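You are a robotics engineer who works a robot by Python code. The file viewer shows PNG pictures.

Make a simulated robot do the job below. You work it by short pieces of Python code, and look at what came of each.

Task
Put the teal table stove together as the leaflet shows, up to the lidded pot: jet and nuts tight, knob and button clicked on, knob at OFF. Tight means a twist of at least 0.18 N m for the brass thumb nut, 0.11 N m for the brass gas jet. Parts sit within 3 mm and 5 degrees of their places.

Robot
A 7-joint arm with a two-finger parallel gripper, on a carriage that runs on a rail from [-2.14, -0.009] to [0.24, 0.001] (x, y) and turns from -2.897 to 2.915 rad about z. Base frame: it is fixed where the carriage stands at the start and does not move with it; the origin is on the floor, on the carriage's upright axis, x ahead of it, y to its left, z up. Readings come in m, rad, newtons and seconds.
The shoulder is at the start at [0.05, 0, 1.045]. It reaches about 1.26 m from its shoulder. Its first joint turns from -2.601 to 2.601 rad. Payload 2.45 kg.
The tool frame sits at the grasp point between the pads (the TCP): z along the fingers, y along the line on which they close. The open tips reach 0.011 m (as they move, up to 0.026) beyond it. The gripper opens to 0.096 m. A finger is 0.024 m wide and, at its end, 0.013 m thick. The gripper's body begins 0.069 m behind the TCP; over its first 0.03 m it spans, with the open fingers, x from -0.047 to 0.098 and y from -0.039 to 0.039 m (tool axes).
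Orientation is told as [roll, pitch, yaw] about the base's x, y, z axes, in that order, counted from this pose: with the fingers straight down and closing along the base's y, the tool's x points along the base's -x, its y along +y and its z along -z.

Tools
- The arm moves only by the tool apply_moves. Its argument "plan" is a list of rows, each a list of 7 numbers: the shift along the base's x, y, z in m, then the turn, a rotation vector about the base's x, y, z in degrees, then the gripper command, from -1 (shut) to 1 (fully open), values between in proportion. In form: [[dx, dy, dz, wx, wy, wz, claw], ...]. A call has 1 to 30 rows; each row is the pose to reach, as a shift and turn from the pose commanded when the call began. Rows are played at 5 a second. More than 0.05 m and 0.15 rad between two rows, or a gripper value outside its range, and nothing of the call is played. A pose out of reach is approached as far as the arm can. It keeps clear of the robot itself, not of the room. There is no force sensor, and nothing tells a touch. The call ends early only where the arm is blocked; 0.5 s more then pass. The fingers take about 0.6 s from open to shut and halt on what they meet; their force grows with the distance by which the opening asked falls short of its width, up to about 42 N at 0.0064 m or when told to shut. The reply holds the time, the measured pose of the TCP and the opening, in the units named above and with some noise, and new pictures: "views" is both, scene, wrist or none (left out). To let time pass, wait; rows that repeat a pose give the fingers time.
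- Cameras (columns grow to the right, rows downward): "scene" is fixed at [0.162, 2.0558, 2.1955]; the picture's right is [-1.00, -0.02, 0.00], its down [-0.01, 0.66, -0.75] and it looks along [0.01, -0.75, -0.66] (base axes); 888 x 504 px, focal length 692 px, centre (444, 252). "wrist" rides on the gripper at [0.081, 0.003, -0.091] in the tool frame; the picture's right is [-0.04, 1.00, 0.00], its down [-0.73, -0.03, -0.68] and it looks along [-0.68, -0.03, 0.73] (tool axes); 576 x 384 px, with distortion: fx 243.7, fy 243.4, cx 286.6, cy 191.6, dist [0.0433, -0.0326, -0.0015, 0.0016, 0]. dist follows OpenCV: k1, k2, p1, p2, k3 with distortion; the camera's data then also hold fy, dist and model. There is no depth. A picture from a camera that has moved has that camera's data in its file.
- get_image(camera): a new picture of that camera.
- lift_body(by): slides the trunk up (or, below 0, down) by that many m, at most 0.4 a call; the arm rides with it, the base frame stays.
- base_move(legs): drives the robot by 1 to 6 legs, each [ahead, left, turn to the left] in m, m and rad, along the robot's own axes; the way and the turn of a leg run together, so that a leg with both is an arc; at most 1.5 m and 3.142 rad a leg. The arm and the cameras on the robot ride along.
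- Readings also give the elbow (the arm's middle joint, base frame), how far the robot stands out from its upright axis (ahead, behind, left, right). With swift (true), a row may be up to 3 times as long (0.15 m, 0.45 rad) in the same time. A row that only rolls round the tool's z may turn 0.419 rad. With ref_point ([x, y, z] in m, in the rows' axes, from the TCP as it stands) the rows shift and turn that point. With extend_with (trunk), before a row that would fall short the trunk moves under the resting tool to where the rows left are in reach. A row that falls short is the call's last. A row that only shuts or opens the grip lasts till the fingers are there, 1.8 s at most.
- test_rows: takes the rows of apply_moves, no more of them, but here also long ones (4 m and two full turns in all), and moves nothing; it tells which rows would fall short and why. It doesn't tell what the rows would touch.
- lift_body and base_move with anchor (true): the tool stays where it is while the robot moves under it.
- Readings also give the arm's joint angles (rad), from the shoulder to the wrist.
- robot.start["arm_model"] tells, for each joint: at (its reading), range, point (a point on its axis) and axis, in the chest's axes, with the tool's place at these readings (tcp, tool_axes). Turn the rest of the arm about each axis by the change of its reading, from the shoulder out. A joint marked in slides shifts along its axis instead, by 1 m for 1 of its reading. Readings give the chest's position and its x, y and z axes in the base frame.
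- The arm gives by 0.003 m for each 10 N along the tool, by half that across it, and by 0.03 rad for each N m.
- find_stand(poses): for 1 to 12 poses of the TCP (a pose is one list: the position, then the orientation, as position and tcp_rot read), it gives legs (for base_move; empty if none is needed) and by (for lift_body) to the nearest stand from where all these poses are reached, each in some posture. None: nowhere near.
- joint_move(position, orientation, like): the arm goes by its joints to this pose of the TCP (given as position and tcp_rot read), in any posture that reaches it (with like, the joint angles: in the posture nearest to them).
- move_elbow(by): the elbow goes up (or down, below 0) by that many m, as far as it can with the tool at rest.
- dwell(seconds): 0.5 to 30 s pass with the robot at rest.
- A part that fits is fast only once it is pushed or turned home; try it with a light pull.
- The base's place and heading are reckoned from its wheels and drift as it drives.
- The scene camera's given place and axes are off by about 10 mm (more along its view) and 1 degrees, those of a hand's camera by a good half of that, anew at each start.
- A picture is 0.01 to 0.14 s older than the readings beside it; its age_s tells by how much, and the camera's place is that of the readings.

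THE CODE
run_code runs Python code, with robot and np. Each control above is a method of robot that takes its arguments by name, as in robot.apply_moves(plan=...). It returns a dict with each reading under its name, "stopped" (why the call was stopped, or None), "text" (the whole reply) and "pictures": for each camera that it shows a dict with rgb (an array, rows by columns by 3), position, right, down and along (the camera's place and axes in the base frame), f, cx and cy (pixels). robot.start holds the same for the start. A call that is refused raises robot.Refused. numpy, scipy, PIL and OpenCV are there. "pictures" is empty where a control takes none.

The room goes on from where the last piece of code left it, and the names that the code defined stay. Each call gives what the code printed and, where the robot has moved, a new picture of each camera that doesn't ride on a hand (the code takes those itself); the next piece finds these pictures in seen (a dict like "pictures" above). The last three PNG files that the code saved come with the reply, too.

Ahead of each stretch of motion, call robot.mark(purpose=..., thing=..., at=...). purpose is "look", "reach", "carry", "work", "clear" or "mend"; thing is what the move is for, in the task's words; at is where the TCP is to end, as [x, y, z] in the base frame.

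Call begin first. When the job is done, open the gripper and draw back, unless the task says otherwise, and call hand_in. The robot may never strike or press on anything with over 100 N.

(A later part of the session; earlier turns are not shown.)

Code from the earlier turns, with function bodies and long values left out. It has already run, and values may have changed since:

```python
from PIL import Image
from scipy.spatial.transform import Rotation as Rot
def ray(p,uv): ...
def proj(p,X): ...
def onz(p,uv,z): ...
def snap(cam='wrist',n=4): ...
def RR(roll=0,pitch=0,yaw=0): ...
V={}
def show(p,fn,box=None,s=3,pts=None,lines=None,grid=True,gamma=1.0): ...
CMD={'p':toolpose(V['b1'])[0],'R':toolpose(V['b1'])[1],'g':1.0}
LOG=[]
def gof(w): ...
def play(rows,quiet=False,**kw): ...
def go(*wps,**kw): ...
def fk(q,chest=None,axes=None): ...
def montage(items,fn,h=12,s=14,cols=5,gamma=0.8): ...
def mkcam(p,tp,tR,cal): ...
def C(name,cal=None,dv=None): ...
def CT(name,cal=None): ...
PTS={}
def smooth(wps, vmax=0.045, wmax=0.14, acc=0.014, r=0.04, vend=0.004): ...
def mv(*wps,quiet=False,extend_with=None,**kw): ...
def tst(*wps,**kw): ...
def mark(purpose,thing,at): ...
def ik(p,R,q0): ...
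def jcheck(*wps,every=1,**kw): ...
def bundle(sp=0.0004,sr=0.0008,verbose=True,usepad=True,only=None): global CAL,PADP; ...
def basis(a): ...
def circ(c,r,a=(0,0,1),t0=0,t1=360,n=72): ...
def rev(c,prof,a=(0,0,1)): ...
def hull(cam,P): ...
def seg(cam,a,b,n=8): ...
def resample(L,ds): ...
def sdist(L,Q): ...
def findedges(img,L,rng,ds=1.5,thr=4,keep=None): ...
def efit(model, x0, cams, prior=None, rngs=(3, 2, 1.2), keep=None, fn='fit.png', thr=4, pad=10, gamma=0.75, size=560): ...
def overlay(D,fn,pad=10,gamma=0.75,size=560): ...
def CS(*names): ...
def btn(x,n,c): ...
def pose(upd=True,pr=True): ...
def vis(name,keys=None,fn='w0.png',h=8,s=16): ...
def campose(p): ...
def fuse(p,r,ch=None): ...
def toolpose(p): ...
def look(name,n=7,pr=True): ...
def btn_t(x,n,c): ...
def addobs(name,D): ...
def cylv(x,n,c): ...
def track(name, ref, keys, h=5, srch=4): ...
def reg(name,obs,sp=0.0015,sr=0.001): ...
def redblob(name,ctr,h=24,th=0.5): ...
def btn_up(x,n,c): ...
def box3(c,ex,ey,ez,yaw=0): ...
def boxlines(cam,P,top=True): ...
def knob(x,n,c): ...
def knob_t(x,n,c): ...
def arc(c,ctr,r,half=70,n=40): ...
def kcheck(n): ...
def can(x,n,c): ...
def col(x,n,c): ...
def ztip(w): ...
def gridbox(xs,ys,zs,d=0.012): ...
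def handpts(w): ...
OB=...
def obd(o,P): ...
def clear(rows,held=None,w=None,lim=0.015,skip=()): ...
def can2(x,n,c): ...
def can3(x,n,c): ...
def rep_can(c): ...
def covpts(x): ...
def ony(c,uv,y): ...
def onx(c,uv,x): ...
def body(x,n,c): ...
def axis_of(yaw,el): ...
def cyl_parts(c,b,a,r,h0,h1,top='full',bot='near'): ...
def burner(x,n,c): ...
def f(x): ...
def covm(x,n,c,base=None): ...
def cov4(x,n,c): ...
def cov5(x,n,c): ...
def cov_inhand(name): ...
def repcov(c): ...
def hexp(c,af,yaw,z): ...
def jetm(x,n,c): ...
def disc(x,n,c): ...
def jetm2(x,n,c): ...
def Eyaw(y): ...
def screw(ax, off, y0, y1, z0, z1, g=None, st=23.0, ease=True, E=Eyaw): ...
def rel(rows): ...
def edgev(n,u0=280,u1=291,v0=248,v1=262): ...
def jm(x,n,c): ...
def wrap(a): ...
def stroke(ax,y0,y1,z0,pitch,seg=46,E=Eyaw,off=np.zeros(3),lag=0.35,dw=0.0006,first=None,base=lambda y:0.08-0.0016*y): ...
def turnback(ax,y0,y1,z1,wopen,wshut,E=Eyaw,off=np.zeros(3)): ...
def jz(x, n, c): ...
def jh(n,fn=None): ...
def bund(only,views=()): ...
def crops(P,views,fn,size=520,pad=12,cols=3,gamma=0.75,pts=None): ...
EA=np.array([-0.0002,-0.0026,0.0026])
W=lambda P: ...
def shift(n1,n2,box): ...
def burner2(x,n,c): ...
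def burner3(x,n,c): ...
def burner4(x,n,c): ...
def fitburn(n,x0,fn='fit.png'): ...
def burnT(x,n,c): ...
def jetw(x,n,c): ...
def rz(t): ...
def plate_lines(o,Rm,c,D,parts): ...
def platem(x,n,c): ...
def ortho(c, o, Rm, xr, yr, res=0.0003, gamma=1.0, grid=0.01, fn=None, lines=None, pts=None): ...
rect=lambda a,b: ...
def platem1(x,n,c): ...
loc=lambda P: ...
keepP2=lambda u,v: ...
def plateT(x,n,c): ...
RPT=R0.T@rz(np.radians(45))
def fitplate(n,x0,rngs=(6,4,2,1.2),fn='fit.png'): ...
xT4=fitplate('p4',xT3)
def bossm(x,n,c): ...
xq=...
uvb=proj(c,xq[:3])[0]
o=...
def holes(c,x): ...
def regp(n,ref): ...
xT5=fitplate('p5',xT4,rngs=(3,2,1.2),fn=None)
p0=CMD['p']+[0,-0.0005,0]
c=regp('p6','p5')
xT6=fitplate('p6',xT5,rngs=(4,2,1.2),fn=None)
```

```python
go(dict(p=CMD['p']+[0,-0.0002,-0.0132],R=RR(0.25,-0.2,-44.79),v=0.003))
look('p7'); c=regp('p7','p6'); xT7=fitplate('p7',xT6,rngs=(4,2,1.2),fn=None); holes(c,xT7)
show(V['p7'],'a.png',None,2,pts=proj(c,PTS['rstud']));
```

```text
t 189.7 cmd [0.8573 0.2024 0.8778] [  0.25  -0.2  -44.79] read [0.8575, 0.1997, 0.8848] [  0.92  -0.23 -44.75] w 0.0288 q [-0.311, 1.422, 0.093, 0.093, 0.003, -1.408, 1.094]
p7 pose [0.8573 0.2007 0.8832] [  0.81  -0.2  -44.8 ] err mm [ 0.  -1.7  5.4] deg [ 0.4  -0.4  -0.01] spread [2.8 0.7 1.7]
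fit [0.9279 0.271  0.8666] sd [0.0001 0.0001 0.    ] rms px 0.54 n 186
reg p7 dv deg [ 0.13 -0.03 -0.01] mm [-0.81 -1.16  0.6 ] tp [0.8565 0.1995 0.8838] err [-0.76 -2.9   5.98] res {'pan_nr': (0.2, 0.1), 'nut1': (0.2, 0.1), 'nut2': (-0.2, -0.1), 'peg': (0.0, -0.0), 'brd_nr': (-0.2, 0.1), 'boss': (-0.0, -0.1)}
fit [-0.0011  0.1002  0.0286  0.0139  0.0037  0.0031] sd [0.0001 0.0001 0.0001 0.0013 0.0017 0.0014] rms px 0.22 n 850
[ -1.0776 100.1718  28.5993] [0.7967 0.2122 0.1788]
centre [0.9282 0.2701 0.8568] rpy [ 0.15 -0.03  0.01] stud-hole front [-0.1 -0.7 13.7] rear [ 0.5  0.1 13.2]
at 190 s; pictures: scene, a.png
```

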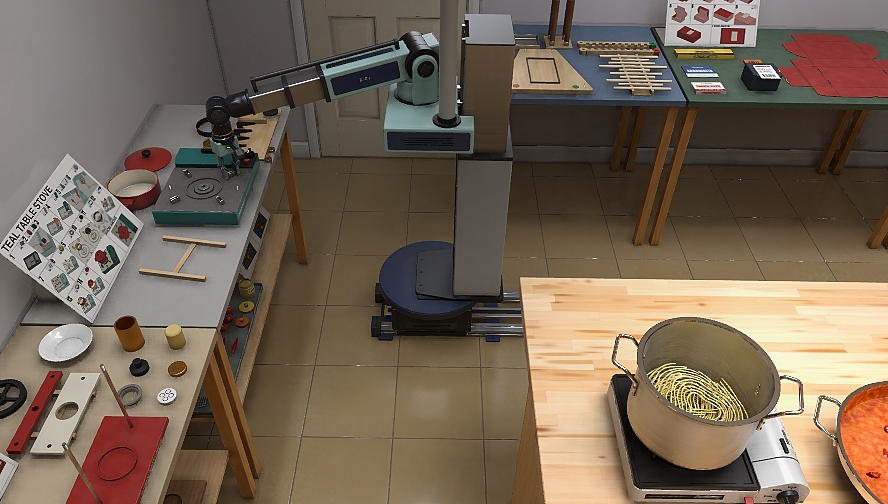

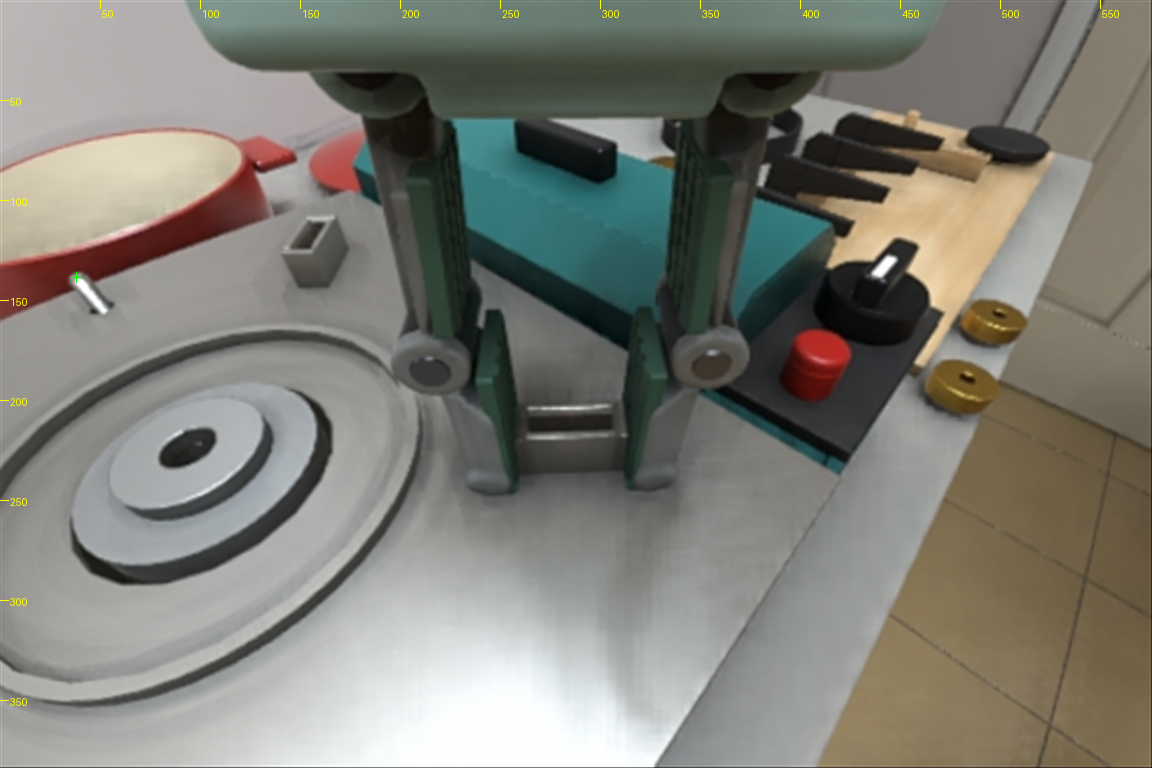

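```python
def nutm(x,n,c):
    L=[]
    for cx,cy in ((x[0],x[1]),(x[2],x[3])):
        b=np.array([cx,cy,0.7993]); L+=[hull(c,rev(b,[(x[4],0),(x[4],x[5]-0.001),(x[4]-0.001,x[5])])),proj(c,circ(b+[0,0,x[5]],x[6]))]
    return L
xn=efit(nutm,[0.7792,-0.0354,0.778,0.0267,0.015,0.0135,0.004],{n:C(n) for n in ('p4','p7')},prior=[.003]*7,size=800)
P=np.array([[0.778,0.0267,0.806]])+rev([0,0,0],[(0.016,-0.007),(0.016,0.007)])
crops(P,['start','b1','st1','st2','bt5','bt10','k3','k4','k6','p4','p7','j1','j2','c7'],'a.png',cols=4,size=400,pad=6)
```

```text
fit [ 0.7803 -0.0362  0.7782  0.0257  0.0139  0.0124  0.0026] sd [0.0003 0.0006 0.0003 0.0005 0.0002 0.0005 0.0004] rms px 0.44 n 262
9 crops
at 190 s; pictures: fit.png, a.png
```

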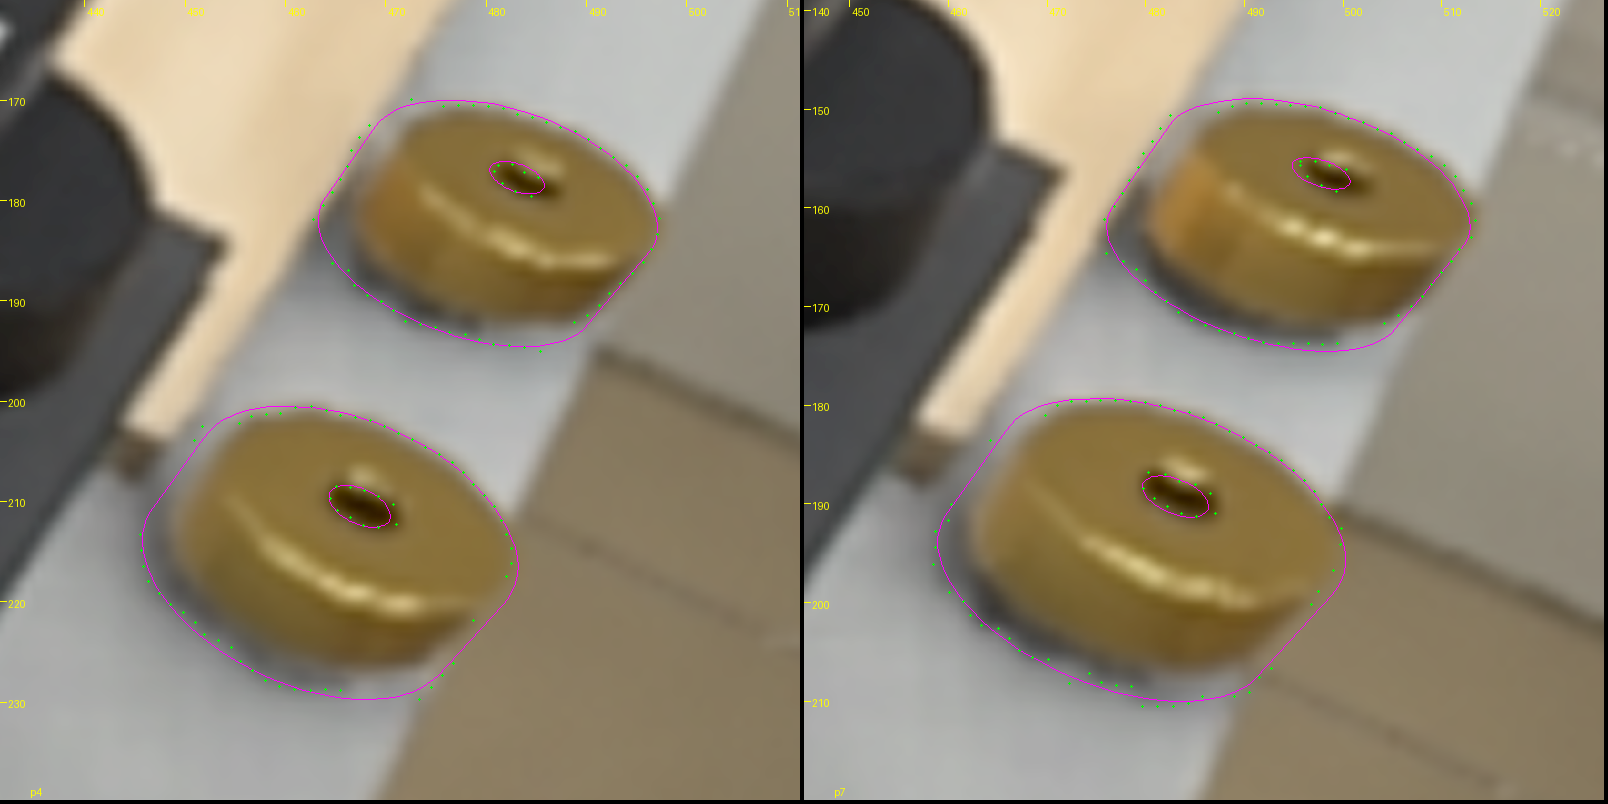

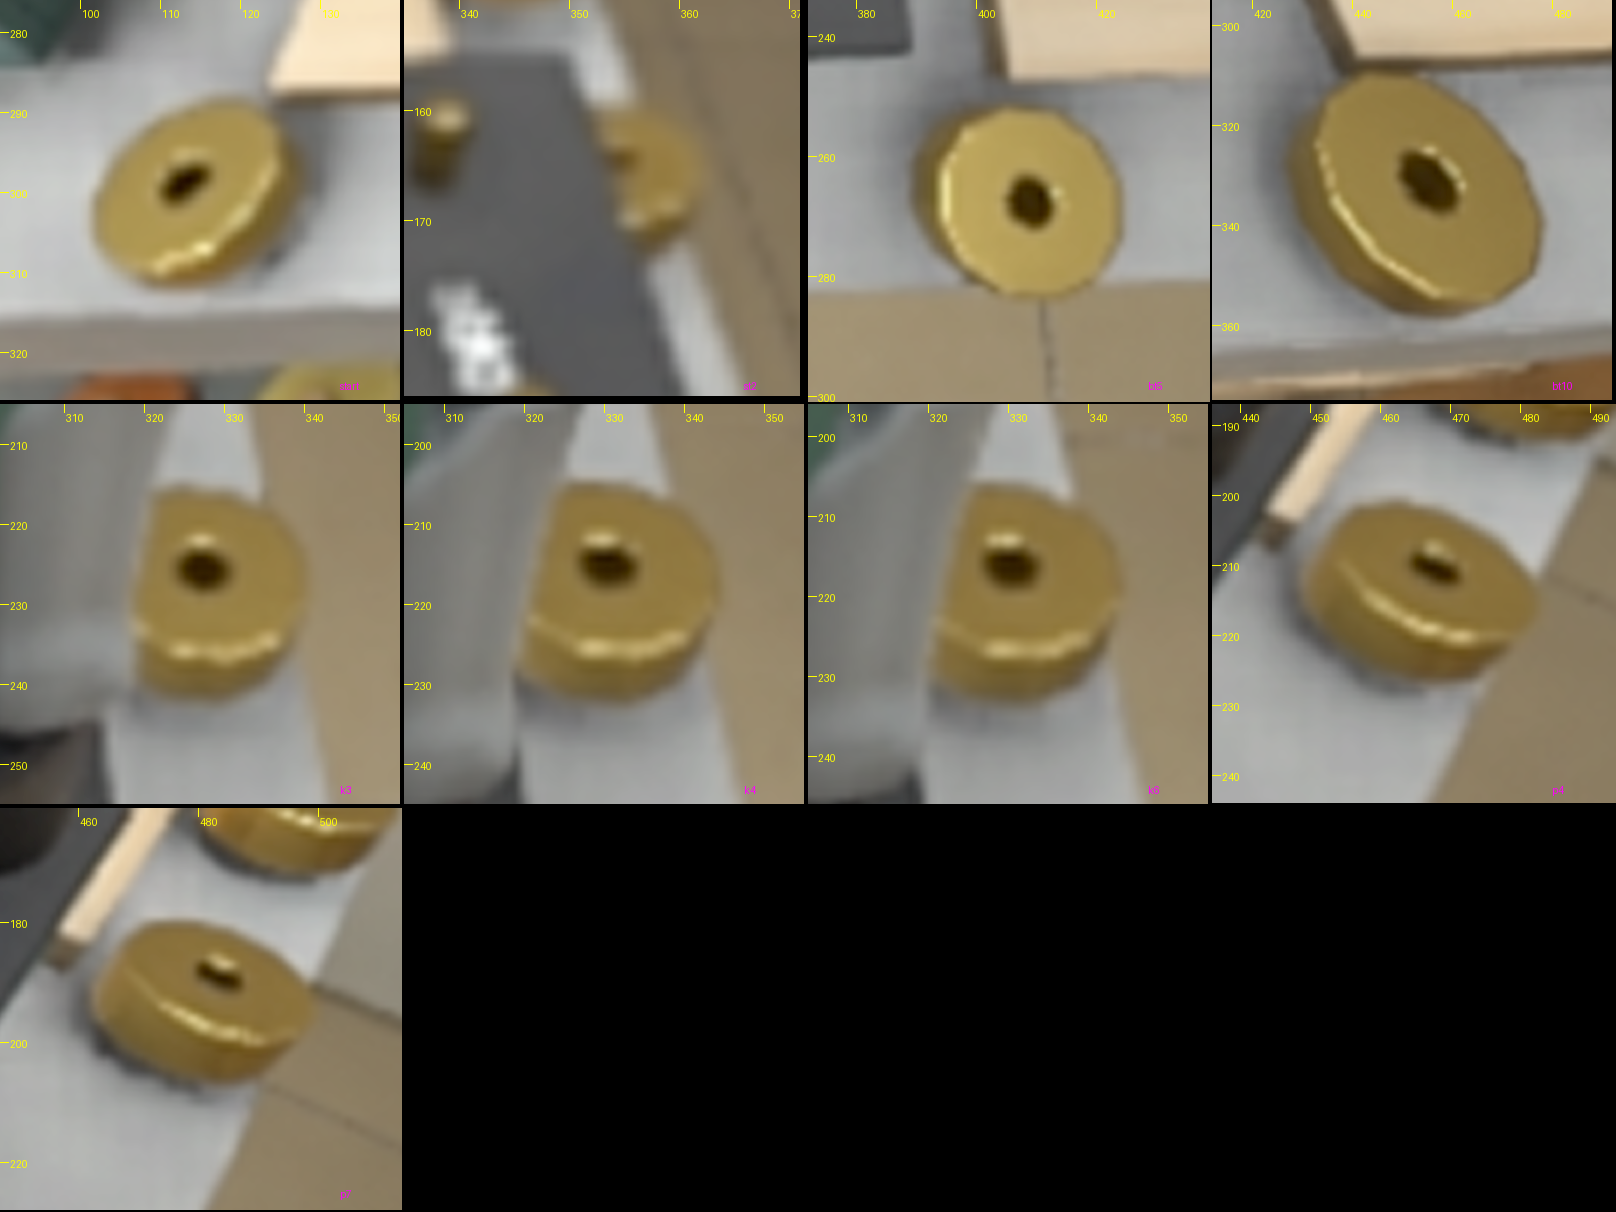

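```python
OB['plate']=('b',0.7985,1.0585,0.154,0.386,0.8568); OB['ring']=('c',0.9283,0.27,0.0575,0.8615)
for k,(a,b) in {'FR':(-1,-1),'FL':(-1,1),'RR':(1,-1),'RL':(1,1)}.items(): OB['sock'+k]=('c',0.9283+a*0.0707,0.27+b*0.0707,0.015,0.873)
mark('clear','top plate',CMD['p']+[0,0,0.045])
p=CMD['p']+[0,0,0.0035]
go(dict(p=p),dict(g=gof(0.042)))
pn=PTS['nut2']*[1,1,0]+[0,0,0.8285]-EA
wps=[dict(p=p+[0,0,0.045],r=0.025),dict(p=[pn[0]-0.005,pn[1]+0.005,0.925],R=RR(0,0,-3),r=0.04),dict(p=pn+[0,0,0.019],R=RR(0,0,0))]
rows=smooth(wps); clear(rows,lim=0.015); jcheck(*wps)
mark('reach','brass thumb nut',pn)
play(rows)
look('n1'); show(V['n1'],'a.png',None,2)
print(vis('n1',keys=['pan_nr','pan_fr','nut1','nut2','sup1','sup2','sup3','sup4','brd_fl','fstud']))
```

```text
t 190.6 cmd [0.8573 0.2024 0.8813] [  0.25  -0.2  -44.79] read [0.8548, 0.1985, 0.8853] [  0.29  -0.17 -44.86] w 0.0422 q [-0.311, 1.426, 0.093, 0.093, 0.0, -1.421, 1.096]
clearance mm (row of 11): {'plate': (12.0, 0), 'ring': (11.0, 0), 'sockFR': (5.4, 0), 'cover': (13.3, 1), 'knob': (13.0, 10), 'panel': (5.4, 10), 'wallF': (4.9, 10), 'bay': (4.9, 10), 'nut2': (10.8, 10)}
11 rows; min [-0.32  1.33  0.04  0.04 -0.   -1.48  0.05] max [-0.05  1.49  0.09  0.09  0.   -1.33  1.1 ] end [-0.05  1.33  0.04  0.04  0.   -1.33  0.05] OK max step [0.05 0.05 0.01 0.01 0.   0.05 0.18]
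t 193.1 cmd [0.7782 0.0292 0.8449] [0. 0. 0.] read [0.7789, 0.0247, 0.8485] [ 0.11  0.29 -0.06] w 0.0422 q [-0.04, 1.33, 0.044, 0.044, 0.003, -1.332, 0.044]
n1 pose [0.7789 0.0258 0.8474] [ 0.18  0.18 -0.12] err mm [ 0.7 -3.4  2.5] deg [ 0.18  0.18 -0.12] spread [0.9 0.4 1. ]
{'pan_fr': array([226.5412, 110.4567]), 'pan_nr': array([215.4957, 153.4781]), 'brd_fl': array([281.2622, 108.6326]), 'nut1': array([387.8133, 231.984 ]), 'sup4': array([526.5018, 110.1615]), 'sup3': array([458.8345, 110.3944]), 'sup2': array([389.3727, 111.6306]), 'sup1': array([318.6805, 113.2373]), 'nut2': array([283.9572, 236.8362])}
at 193 s; pictures: scene, a.png, w0.png
```

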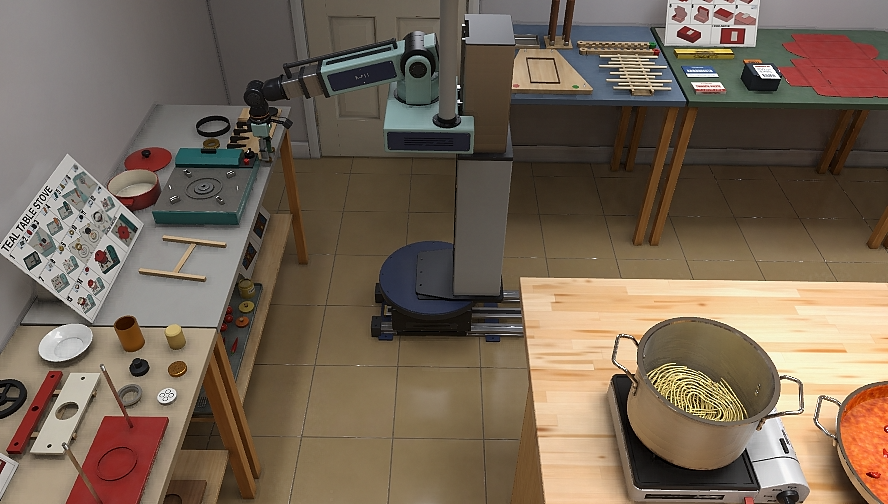

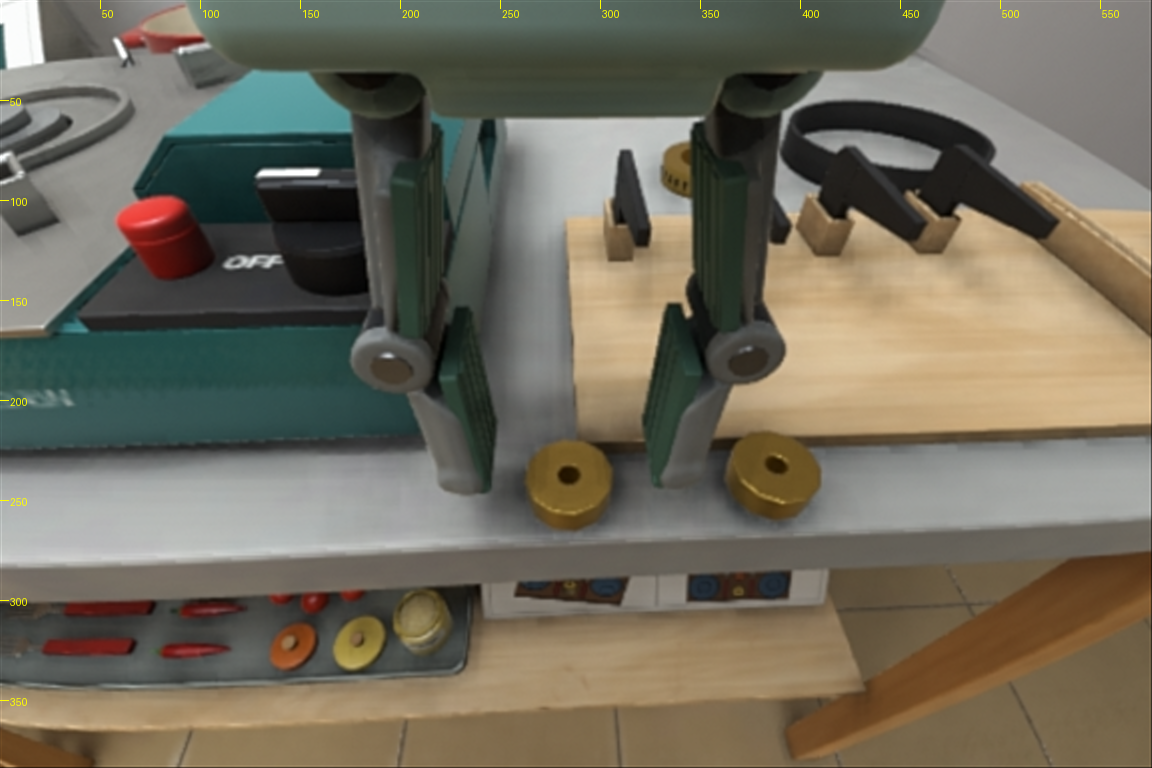

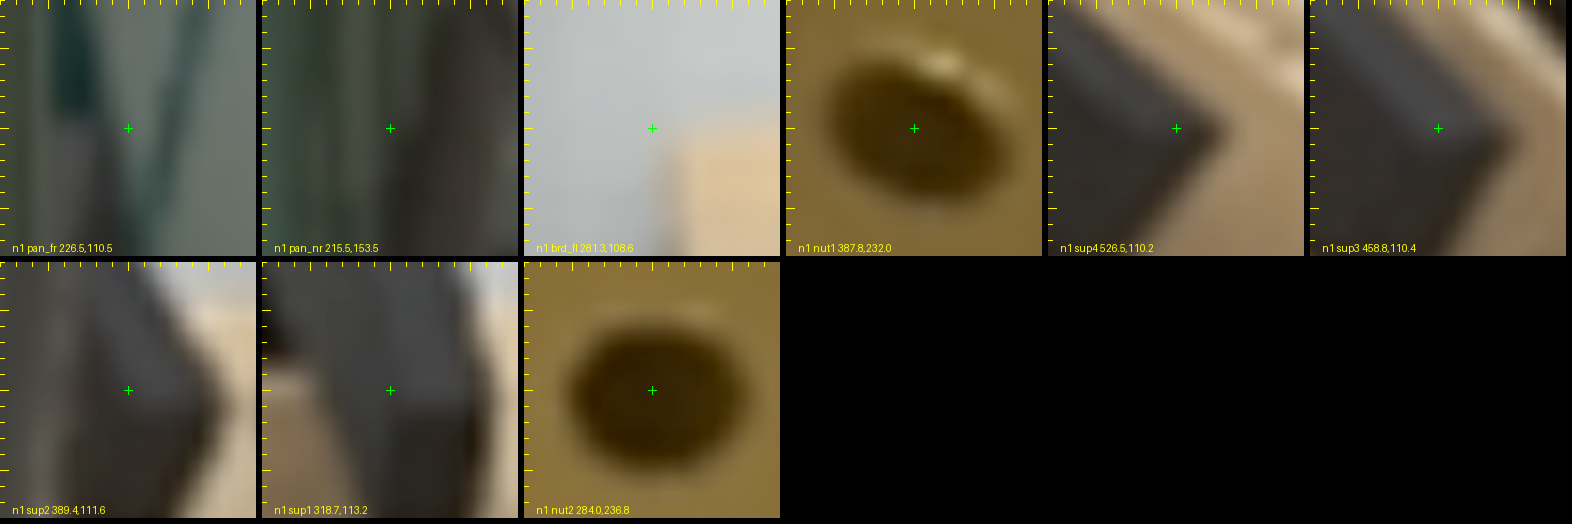

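```python
c=reg('n1',{'brd_fl':(282.5,108.4),'nut1':(388.2,232.1),'nut2':(284.3,237.0)})
def nutm1(x,n,c):
    L=[]
    for cx,cy in ((x[0],x[1]),(x[2],x[3])):
        b=np.array([cx,cy,x[7]]); L+=[hull(c,rev(b,[(x[4],-x[5]),(x[4],-0.0008),(x[4]-0.0008,0)])),proj(c,circ(b,x[6]))]
    return L
# colour edges: brass against grey
def brass(n):
    p=dict(C(n)); im=p['rgb'].astype(float); s=(im[...,0]-im[...,2])/(im.sum(2)+30)*500+60; p['rgb']=np.clip(np.dstack([s]*3),0,255).astype(np.uint8); return p
xn=efit(lambda x,n,c:nutm1(x,n,c)[::2],[0.7792,-0.0354,0.778,0.0267,0.013,0.011,0.0035,0.813],{n:brass(n) for n in ('p4','p7','n1','bt10','bt5')},prior=[.003]*8,size=500,keep={'bt10':lambda u,v:v>315})
show(V['n1'],'a.png',(255,210,420,275),10,lines=nutm1(xn,'n1',c),gamma=0.8);
```

```text
reg n1 dv deg [0.   0.02 0.06] mm [0.05 0.27 0.01] tp [0.7789 0.026  0.8474] err [ 0.72 -3.13  2.47] res {'brd_fl': (-0.8, 0.2), 'nut1': (0.1, 0.0), 'nut2': (0.1, -0.1)}
fit [ 0.7794 -0.0354  0.778   0.0264  0.0123  0.0101  0.0035  0.8132] sd [0.0001 0.0002 0.0001 0.0002 0.0001 0.0004 0.003  0.0003] rms px 0.5 n 683
at 193 s; pictures: fit.png, a.png
```

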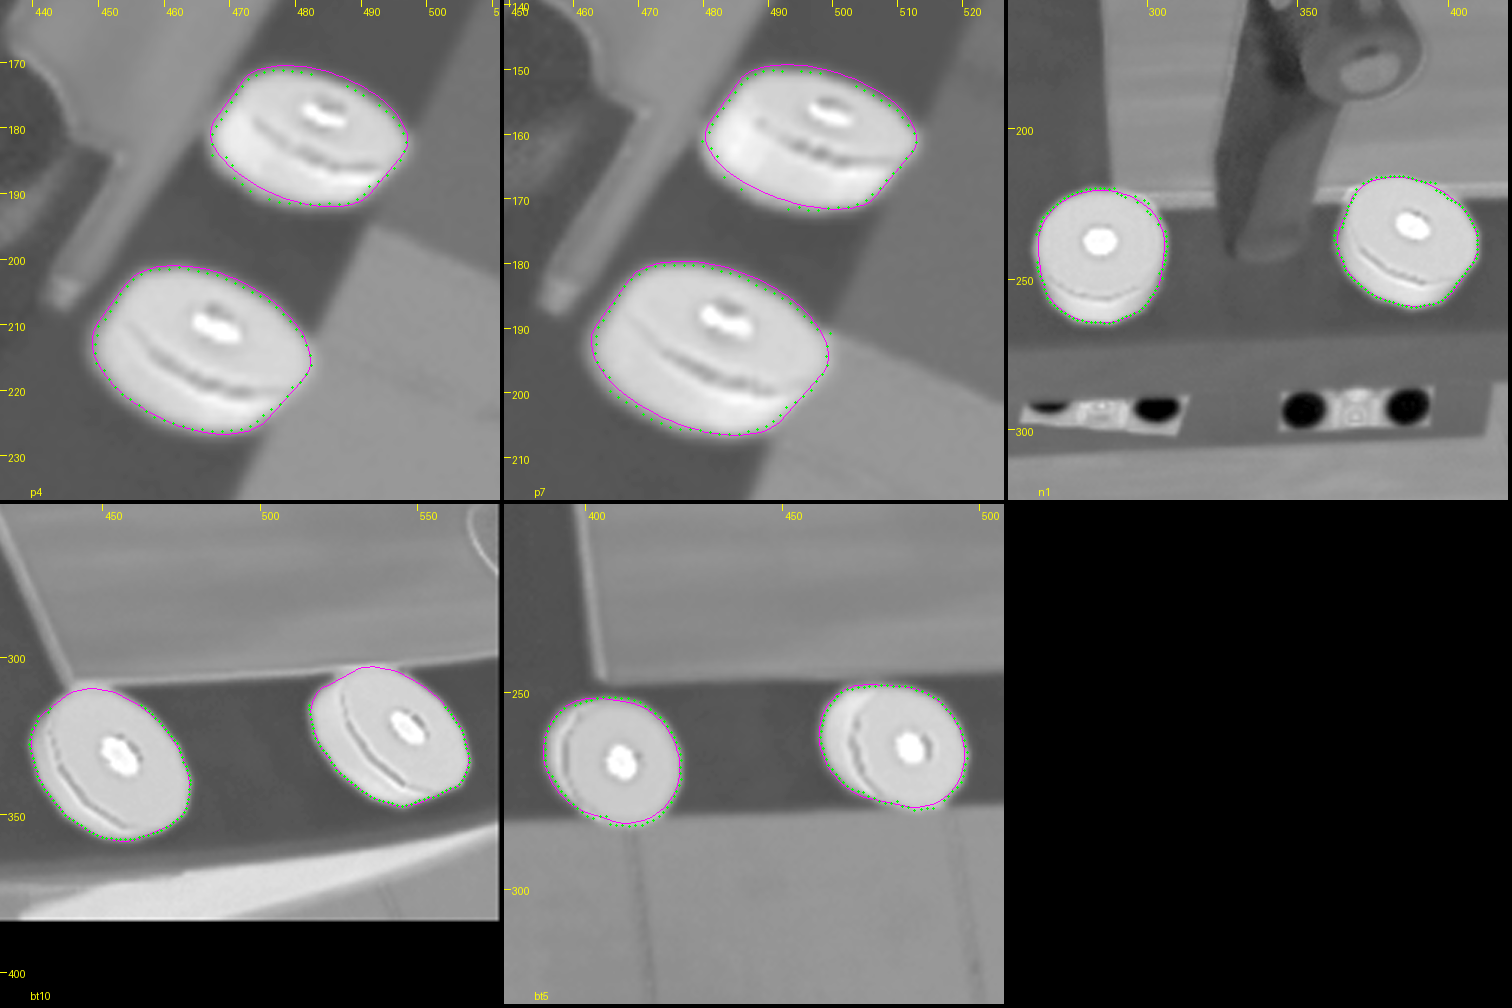

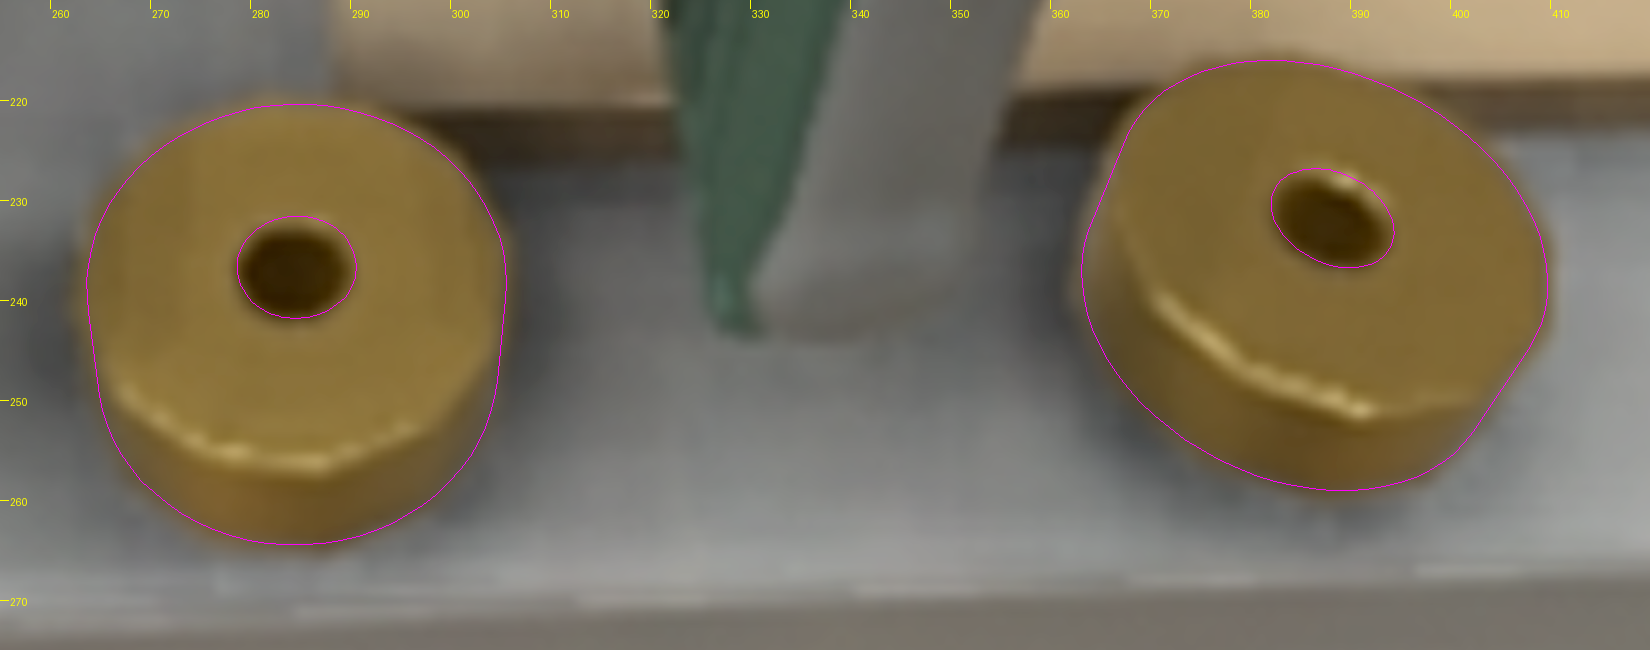

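```python
p=CMD['p']+np.array([xn[2],xn[3],0.8290])-c['tp']
mv(dict(p=p,g=gof(0.035)),acc=0.008,vend=0.003)
go(dict(g=gof(0.015)))
look('n2')
def nutT(x,n,c):
    a=np.array([np.sin(x[3]),np.sin(x[4]),-1]); a/=np.linalg.norm(a); b=np.array(x[:3])
    return [hull(c,rev(b,[(x[5],-x[6]),(x[5],-0.0008),(x[5]-0.0008,0)],a))]
c=C('n2'); o=track('n2','n1',['brd_fl','nut1']); c=reg('n2',o); print(c['tR'].T@(np.array([xn[2],xn[3],0.8132])-c['tp']))
show(V['n2'],'a.png',(240,180,330,260),10,gamma=0.8,pts=proj(c,[xn[2],xn[3],0.8132]));
```

```text
t 193.9 cmd [0.7773 0.0295 0.8265] [0. 0. 0.] read [0.7775, 0.0238, 0.8308] [ 0.11  0.29 -0.06] w 0.0352 q [-0.04, 1.297, 0.045, 0.045, 0.003, -1.3, 0.044]
t 194.7 cmd [0.7773 0.0295 0.8265] [0. 0. 0.] read [0.7775, 0.0238, 0.8305] [ 0.11  0.29 -0.06] w 0.0254 q [-0.04, 1.297, 0.045, 0.045, 0.003, -1.299, 0.044]
n2 pose [0.7773 0.0254 0.8294] [ 0.13  0.15 -0.14] err mm [-0.  -4.2  2.8] deg [ 0.13  0.15 -0.14] spread [1.5 0.7 1. ]
reg n2 dv deg [-0.    0.01  0.02] mm [-0.44  0.65 -0.35] tp [0.7768 0.026  0.829 ] err [-0.46 -3.54  2.5 ] res {'brd_fl': (-0.1, 0.1), 'nut1': (0.0, -0.0)}
[-0.0012  0.0004  0.0158]
at 195 s; pictures: scene, a.png
```

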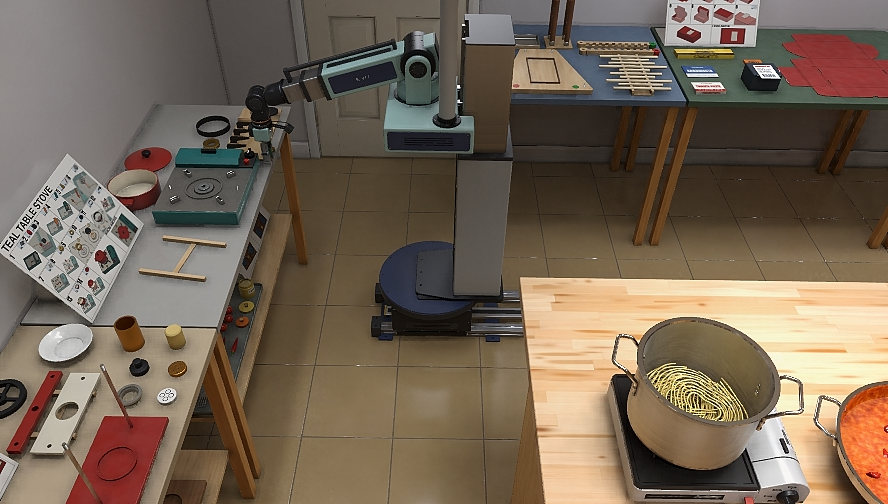

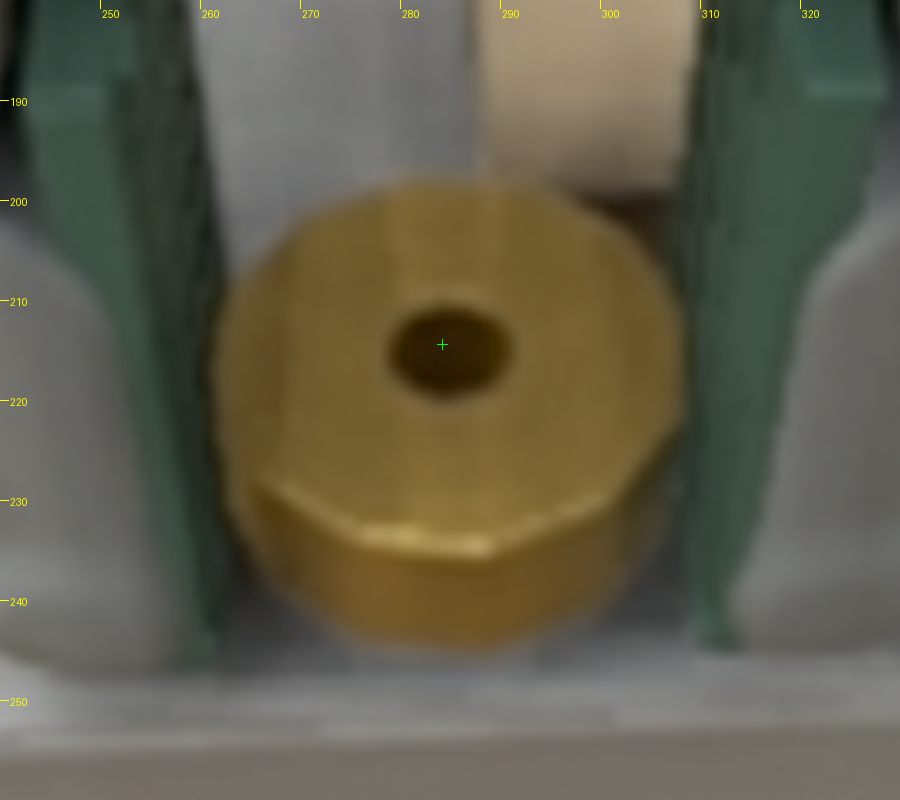

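```python
def tray(c,uv,z):
    o,d=ray(c,uv); return o+d*(z-o[2])/d[2]
Nt=tray(CT('n2'),(285.0,215.0),0.0158); print(Nt); NH=0.0139
HELD=rev(Nt,[(0.013,0),(0.013,NH)],(0,0,1))[::4]
OB.pop('nut2')
Y0=60; Rn=RR(0,0,Y0); ph=PTS['fstud']+[0,0,0.004]-Rn@(Nt+[0,0,NH])-Eyaw(Y0); print(ph)
wps=[dict(p=CMD['p']+[-0.003,0,0.10],r=0.04),dict(p=[ph[0]-0.005,ph[1]-0.01,0.93],R=RR(0,0,Y0-4),r=0.03),dict(p=ph,R=Rn)]
rows=smooth(wps); clear(rows,held=HELD,w=0.0254,lim=0.012); jcheck(*wps)
mark('carry','brass thumb nut',ph-[0,0,0.013])
play(rows)
look('n3'); show(V['n3'],'a.png',None,2,pts=proj(C('n3'),np.array([PTS['fstud'],[*PTS['fstud'][:2],0.8568]])))
```

```text
[-0.0008  0.      0.0158]
[0.8195 0.2718 0.9013]
clearance mm (row of 13): {'panel': (6.6, 0), 'board': (8.8, 0), 'wallF': (6.1, 0), 'bay': (6.1, 0), 'held:table': (9.6, 0), 'held:board': (5.2, 0), 'held:fstud': (8.4, 12), 'fstud': (10.9, 12)}
13 rows; min [-0.44  1.33  0.04  0.04  0.   -1.49 -0.61] max [-0.05  1.49  0.09  0.09  0.   -1.33  0.07] end [-0.44  1.45  0.09  0.09  0.   -1.45 -0.61] OK max step [0.06 0.07 0.01 0.01 0.   0.07 0.09]
t 197.8 cmd [0.8195 0.2718 0.9013] [ 0.  0. 60.] read [0.8206, 0.268, 0.9056] [ 0.    0.11 59.87] w 0.0151 q [-0.433, 1.456, 0.087, 0.087, -0.002, -1.456, -0.607]
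n3 pose [0.8198 0.2683 0.905 ] [-0.05  0.12 59.77] err mm [ 0.2 -3.5  3.7] deg [-0.13  0.02 -0.23] spread [0.8 1.6 1.2]
at 198 s; pictures: scene, a.png
```

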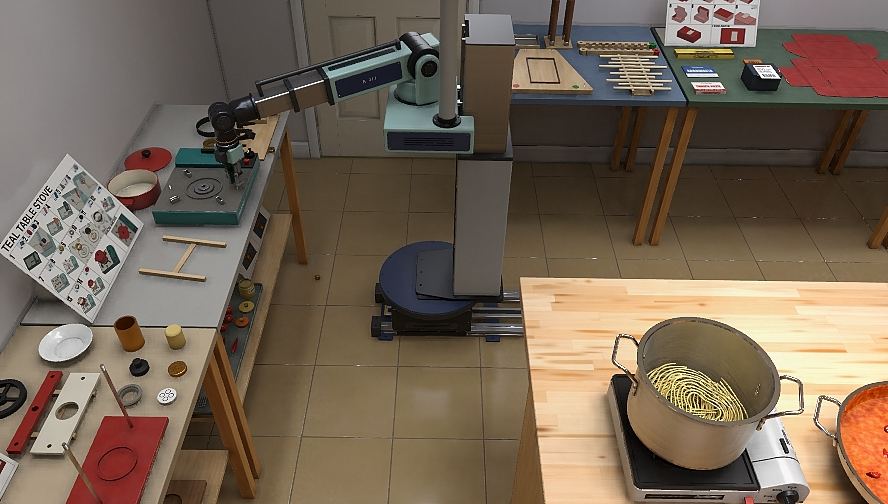

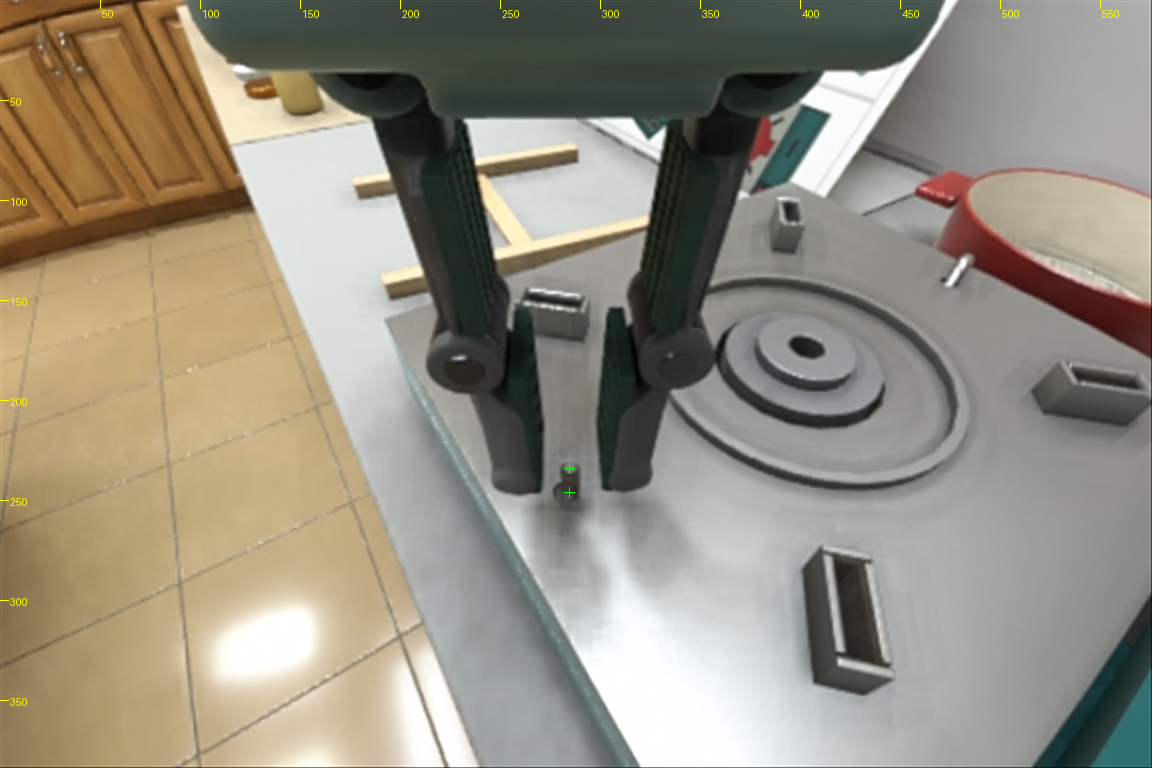

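```python
sc=snap('scene',10); sc2=snap('scene',10)
a=show(sc,None,(295,260,340,295),16,gamma=0.8); b=show(sc2,None,(295,260,340,295),16,gamma=0.8); 
I=Image.new('RGB',(a.width*2+4,a.height)); I.paste(a,(0,0)); I.paste(b,(a.width+4,0)); I.save('a.png')
show(sc2,'b.png',(200,90,560,370),4,gamma=0.8)
print(onz(sc2,(317.5,277.5),0.007))
print(LOG[-1][1]['text'])
print(robot.start['arm_model'])
```

```text
[ 0.7794 -0.2396  0.007 ]
time_s: 197.8
position: [0.8206, 0.268, 0.9056]
tcp_rot: [0.0, 0.002, 1.045]
grip_width: 0.0151
joint angles: [-0.433, 1.456, 0.087, 0.087, -0.002, -1.456, -0.607]
elbow: [0.7272, 0.2228, 1.1336]
joints allow a turn about the tool's z of: [3.491, -2.269]
trunk travel left (down, up): [-0.7, 0.01]
robot x, y, heading: [0.2004, 0.0014, -0.002]
stands out: [0.672, 2.549, 0.316, 0.218]
chest position: [0.2, 0.0016, 1.1952]
chest axes: [[1.0, 0.0023, 0.0], [-0.0023, 1.0, 0.0], [0.0, 0.0, 1.0]]
{'at': [0.25831, 1.85057, 0.11554, 0.16476, 0.0, -1.85057, -0.25831], 'range': [[-2.56563, 2.56563], [0.66323, 2.40855], [0.0, 0.29671], [0.0, 0.29671], [-2.86234, 2.86234], [-2.00713, 2.00713], [-3.00197, 3.00197]], 'point': [[0.05, 0.0, -0.13], [0.05, 0.0, 0.0], [0.4733, -0.1118, 0.1258], [0.645, -0.1572, 0.1768], [0.645, -0.1572, 0.1768], [0.7379, -0.1818, 0.2044], [0.7379, -0.1818, 0.1394]], 'axis': [[0.0, 0.0, -1.0], [-0.2554, -0.9668, 0.0], [0.9292, -0.2455, 0.2761], [0.9292, -0.2455, 0.2761], [0.9292, -0.2455, 0.2761], [-0.2555, -0.9668, 0.0], [0.0, -0.0001, -1.0]], 'slides': [False, False, True, True, False, False, False], 'tcp': [0.7379, -0.1818, -0.0122], 'tool_axes': [[-1.0, 0.0, 0.0], [0.0, 1.0, -0.0001], [0.0, -0.0001, -1.0]]}
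at 198 s; pictures: a.png, b.png
```

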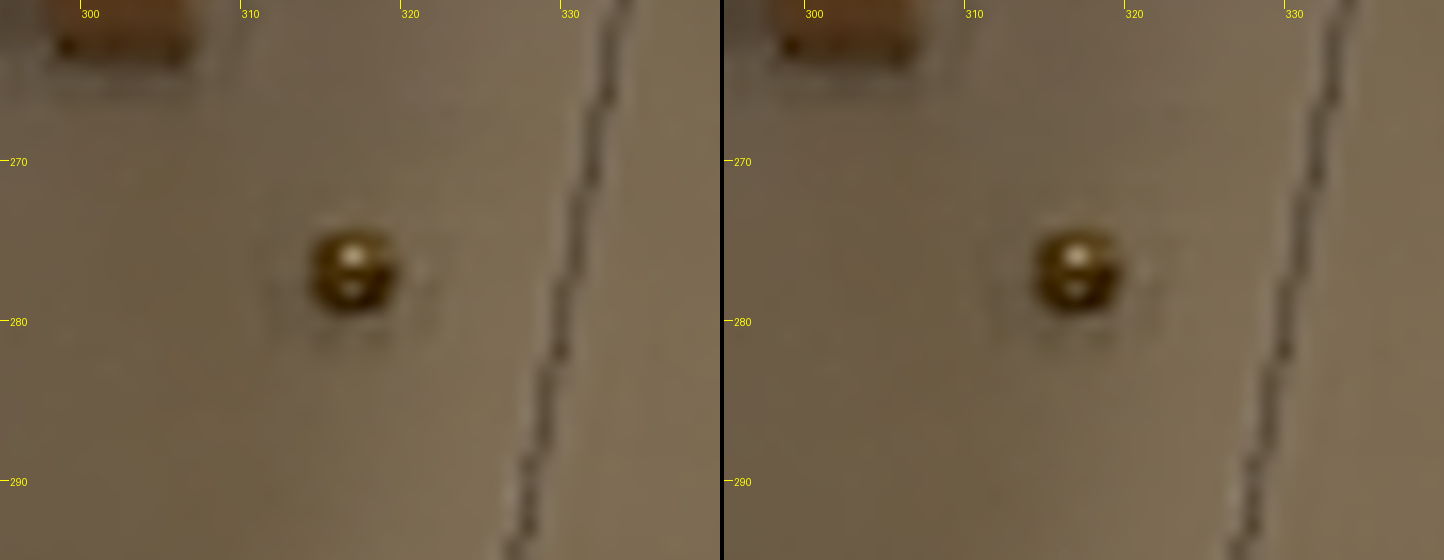

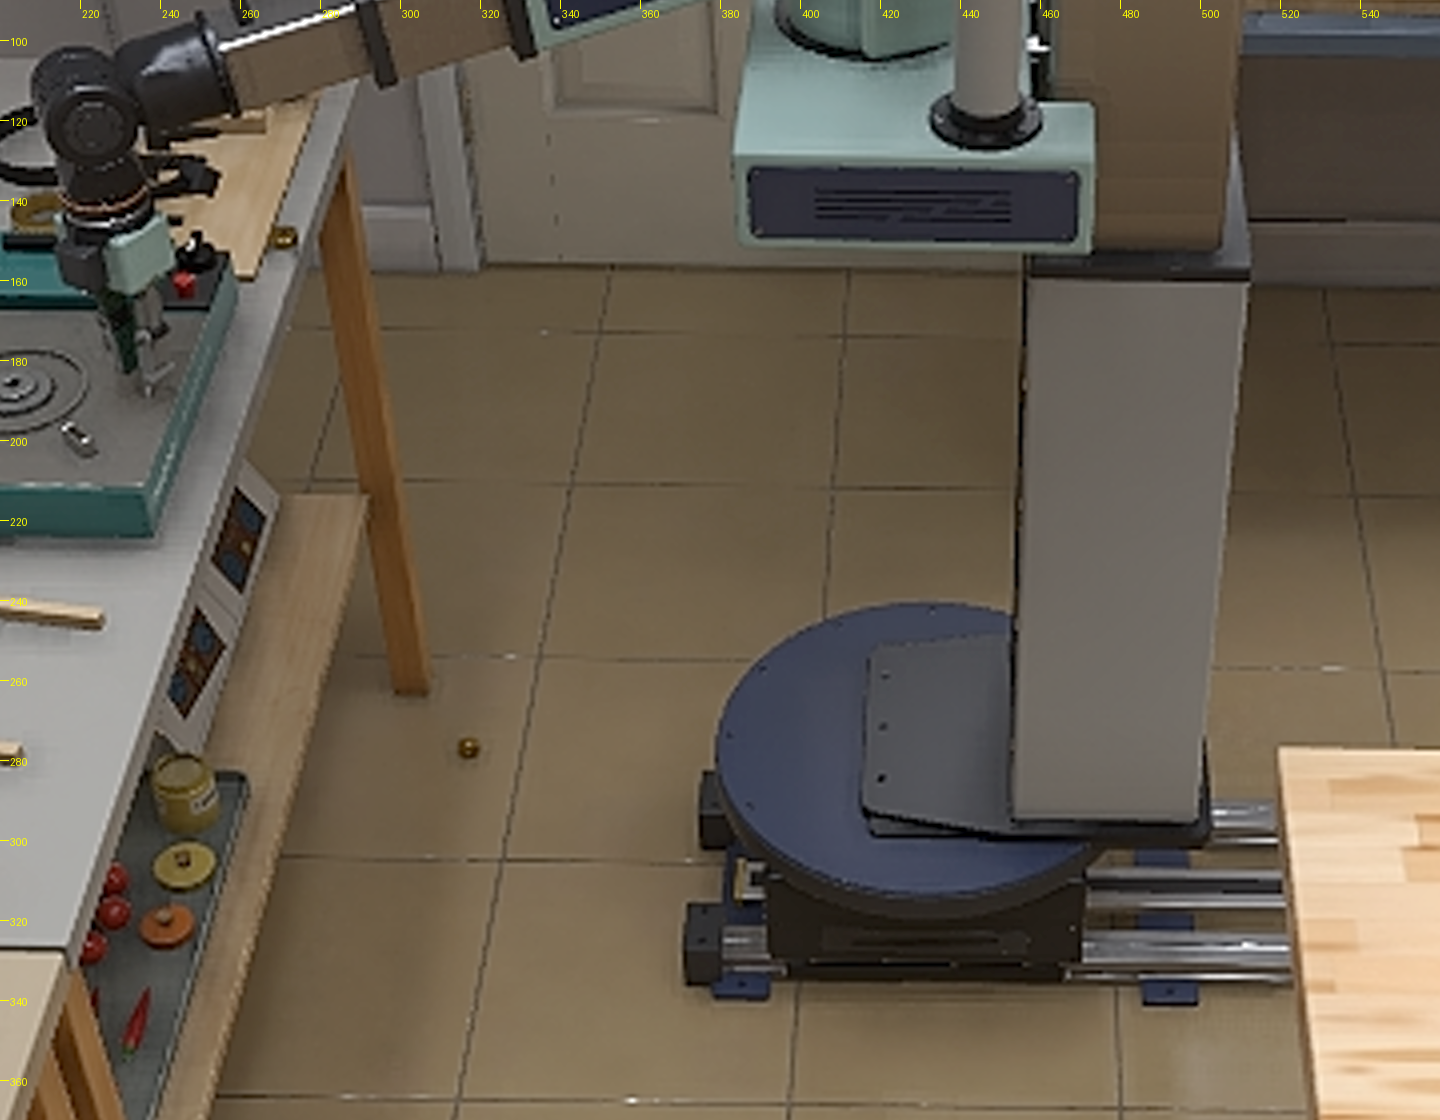

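```python
V['sc2']=sc2
K={'leaf_tr':PTS['leaf_tr'],'lidk':PTS['lidk'],'nut1':np.array([0.7794,-0.0354,0.808]),'brd_nr':PTS['brd_nr'],'brd_nl':np.array([0.7945,0.0245,0.8063]),'bodyL':PTS['bodyL'],'bodyNL':PTS['bodyNL'],'boss':np.array([0.9282,0.27,0.8666])}
U={'leaf_tr':(68,154),'lidk':(145.5,153),'nut1':(271,149.3),'brd_nr':(279,116),'brd_nl':(262.5,159.3),'bodyL':(151.7,211.3),'bodyNL':(236.3,212.3),'boss':(203,185)}
montage([(sc2,U[k],k) for k in K],'a.png',h=8,s=16,cols=4)
a=show(V['n1'],None,(330,260,576,384),4,gamma=0.8); a.save('b.png')
```

```text
at 198 s; pictures: a.png, b.png
```

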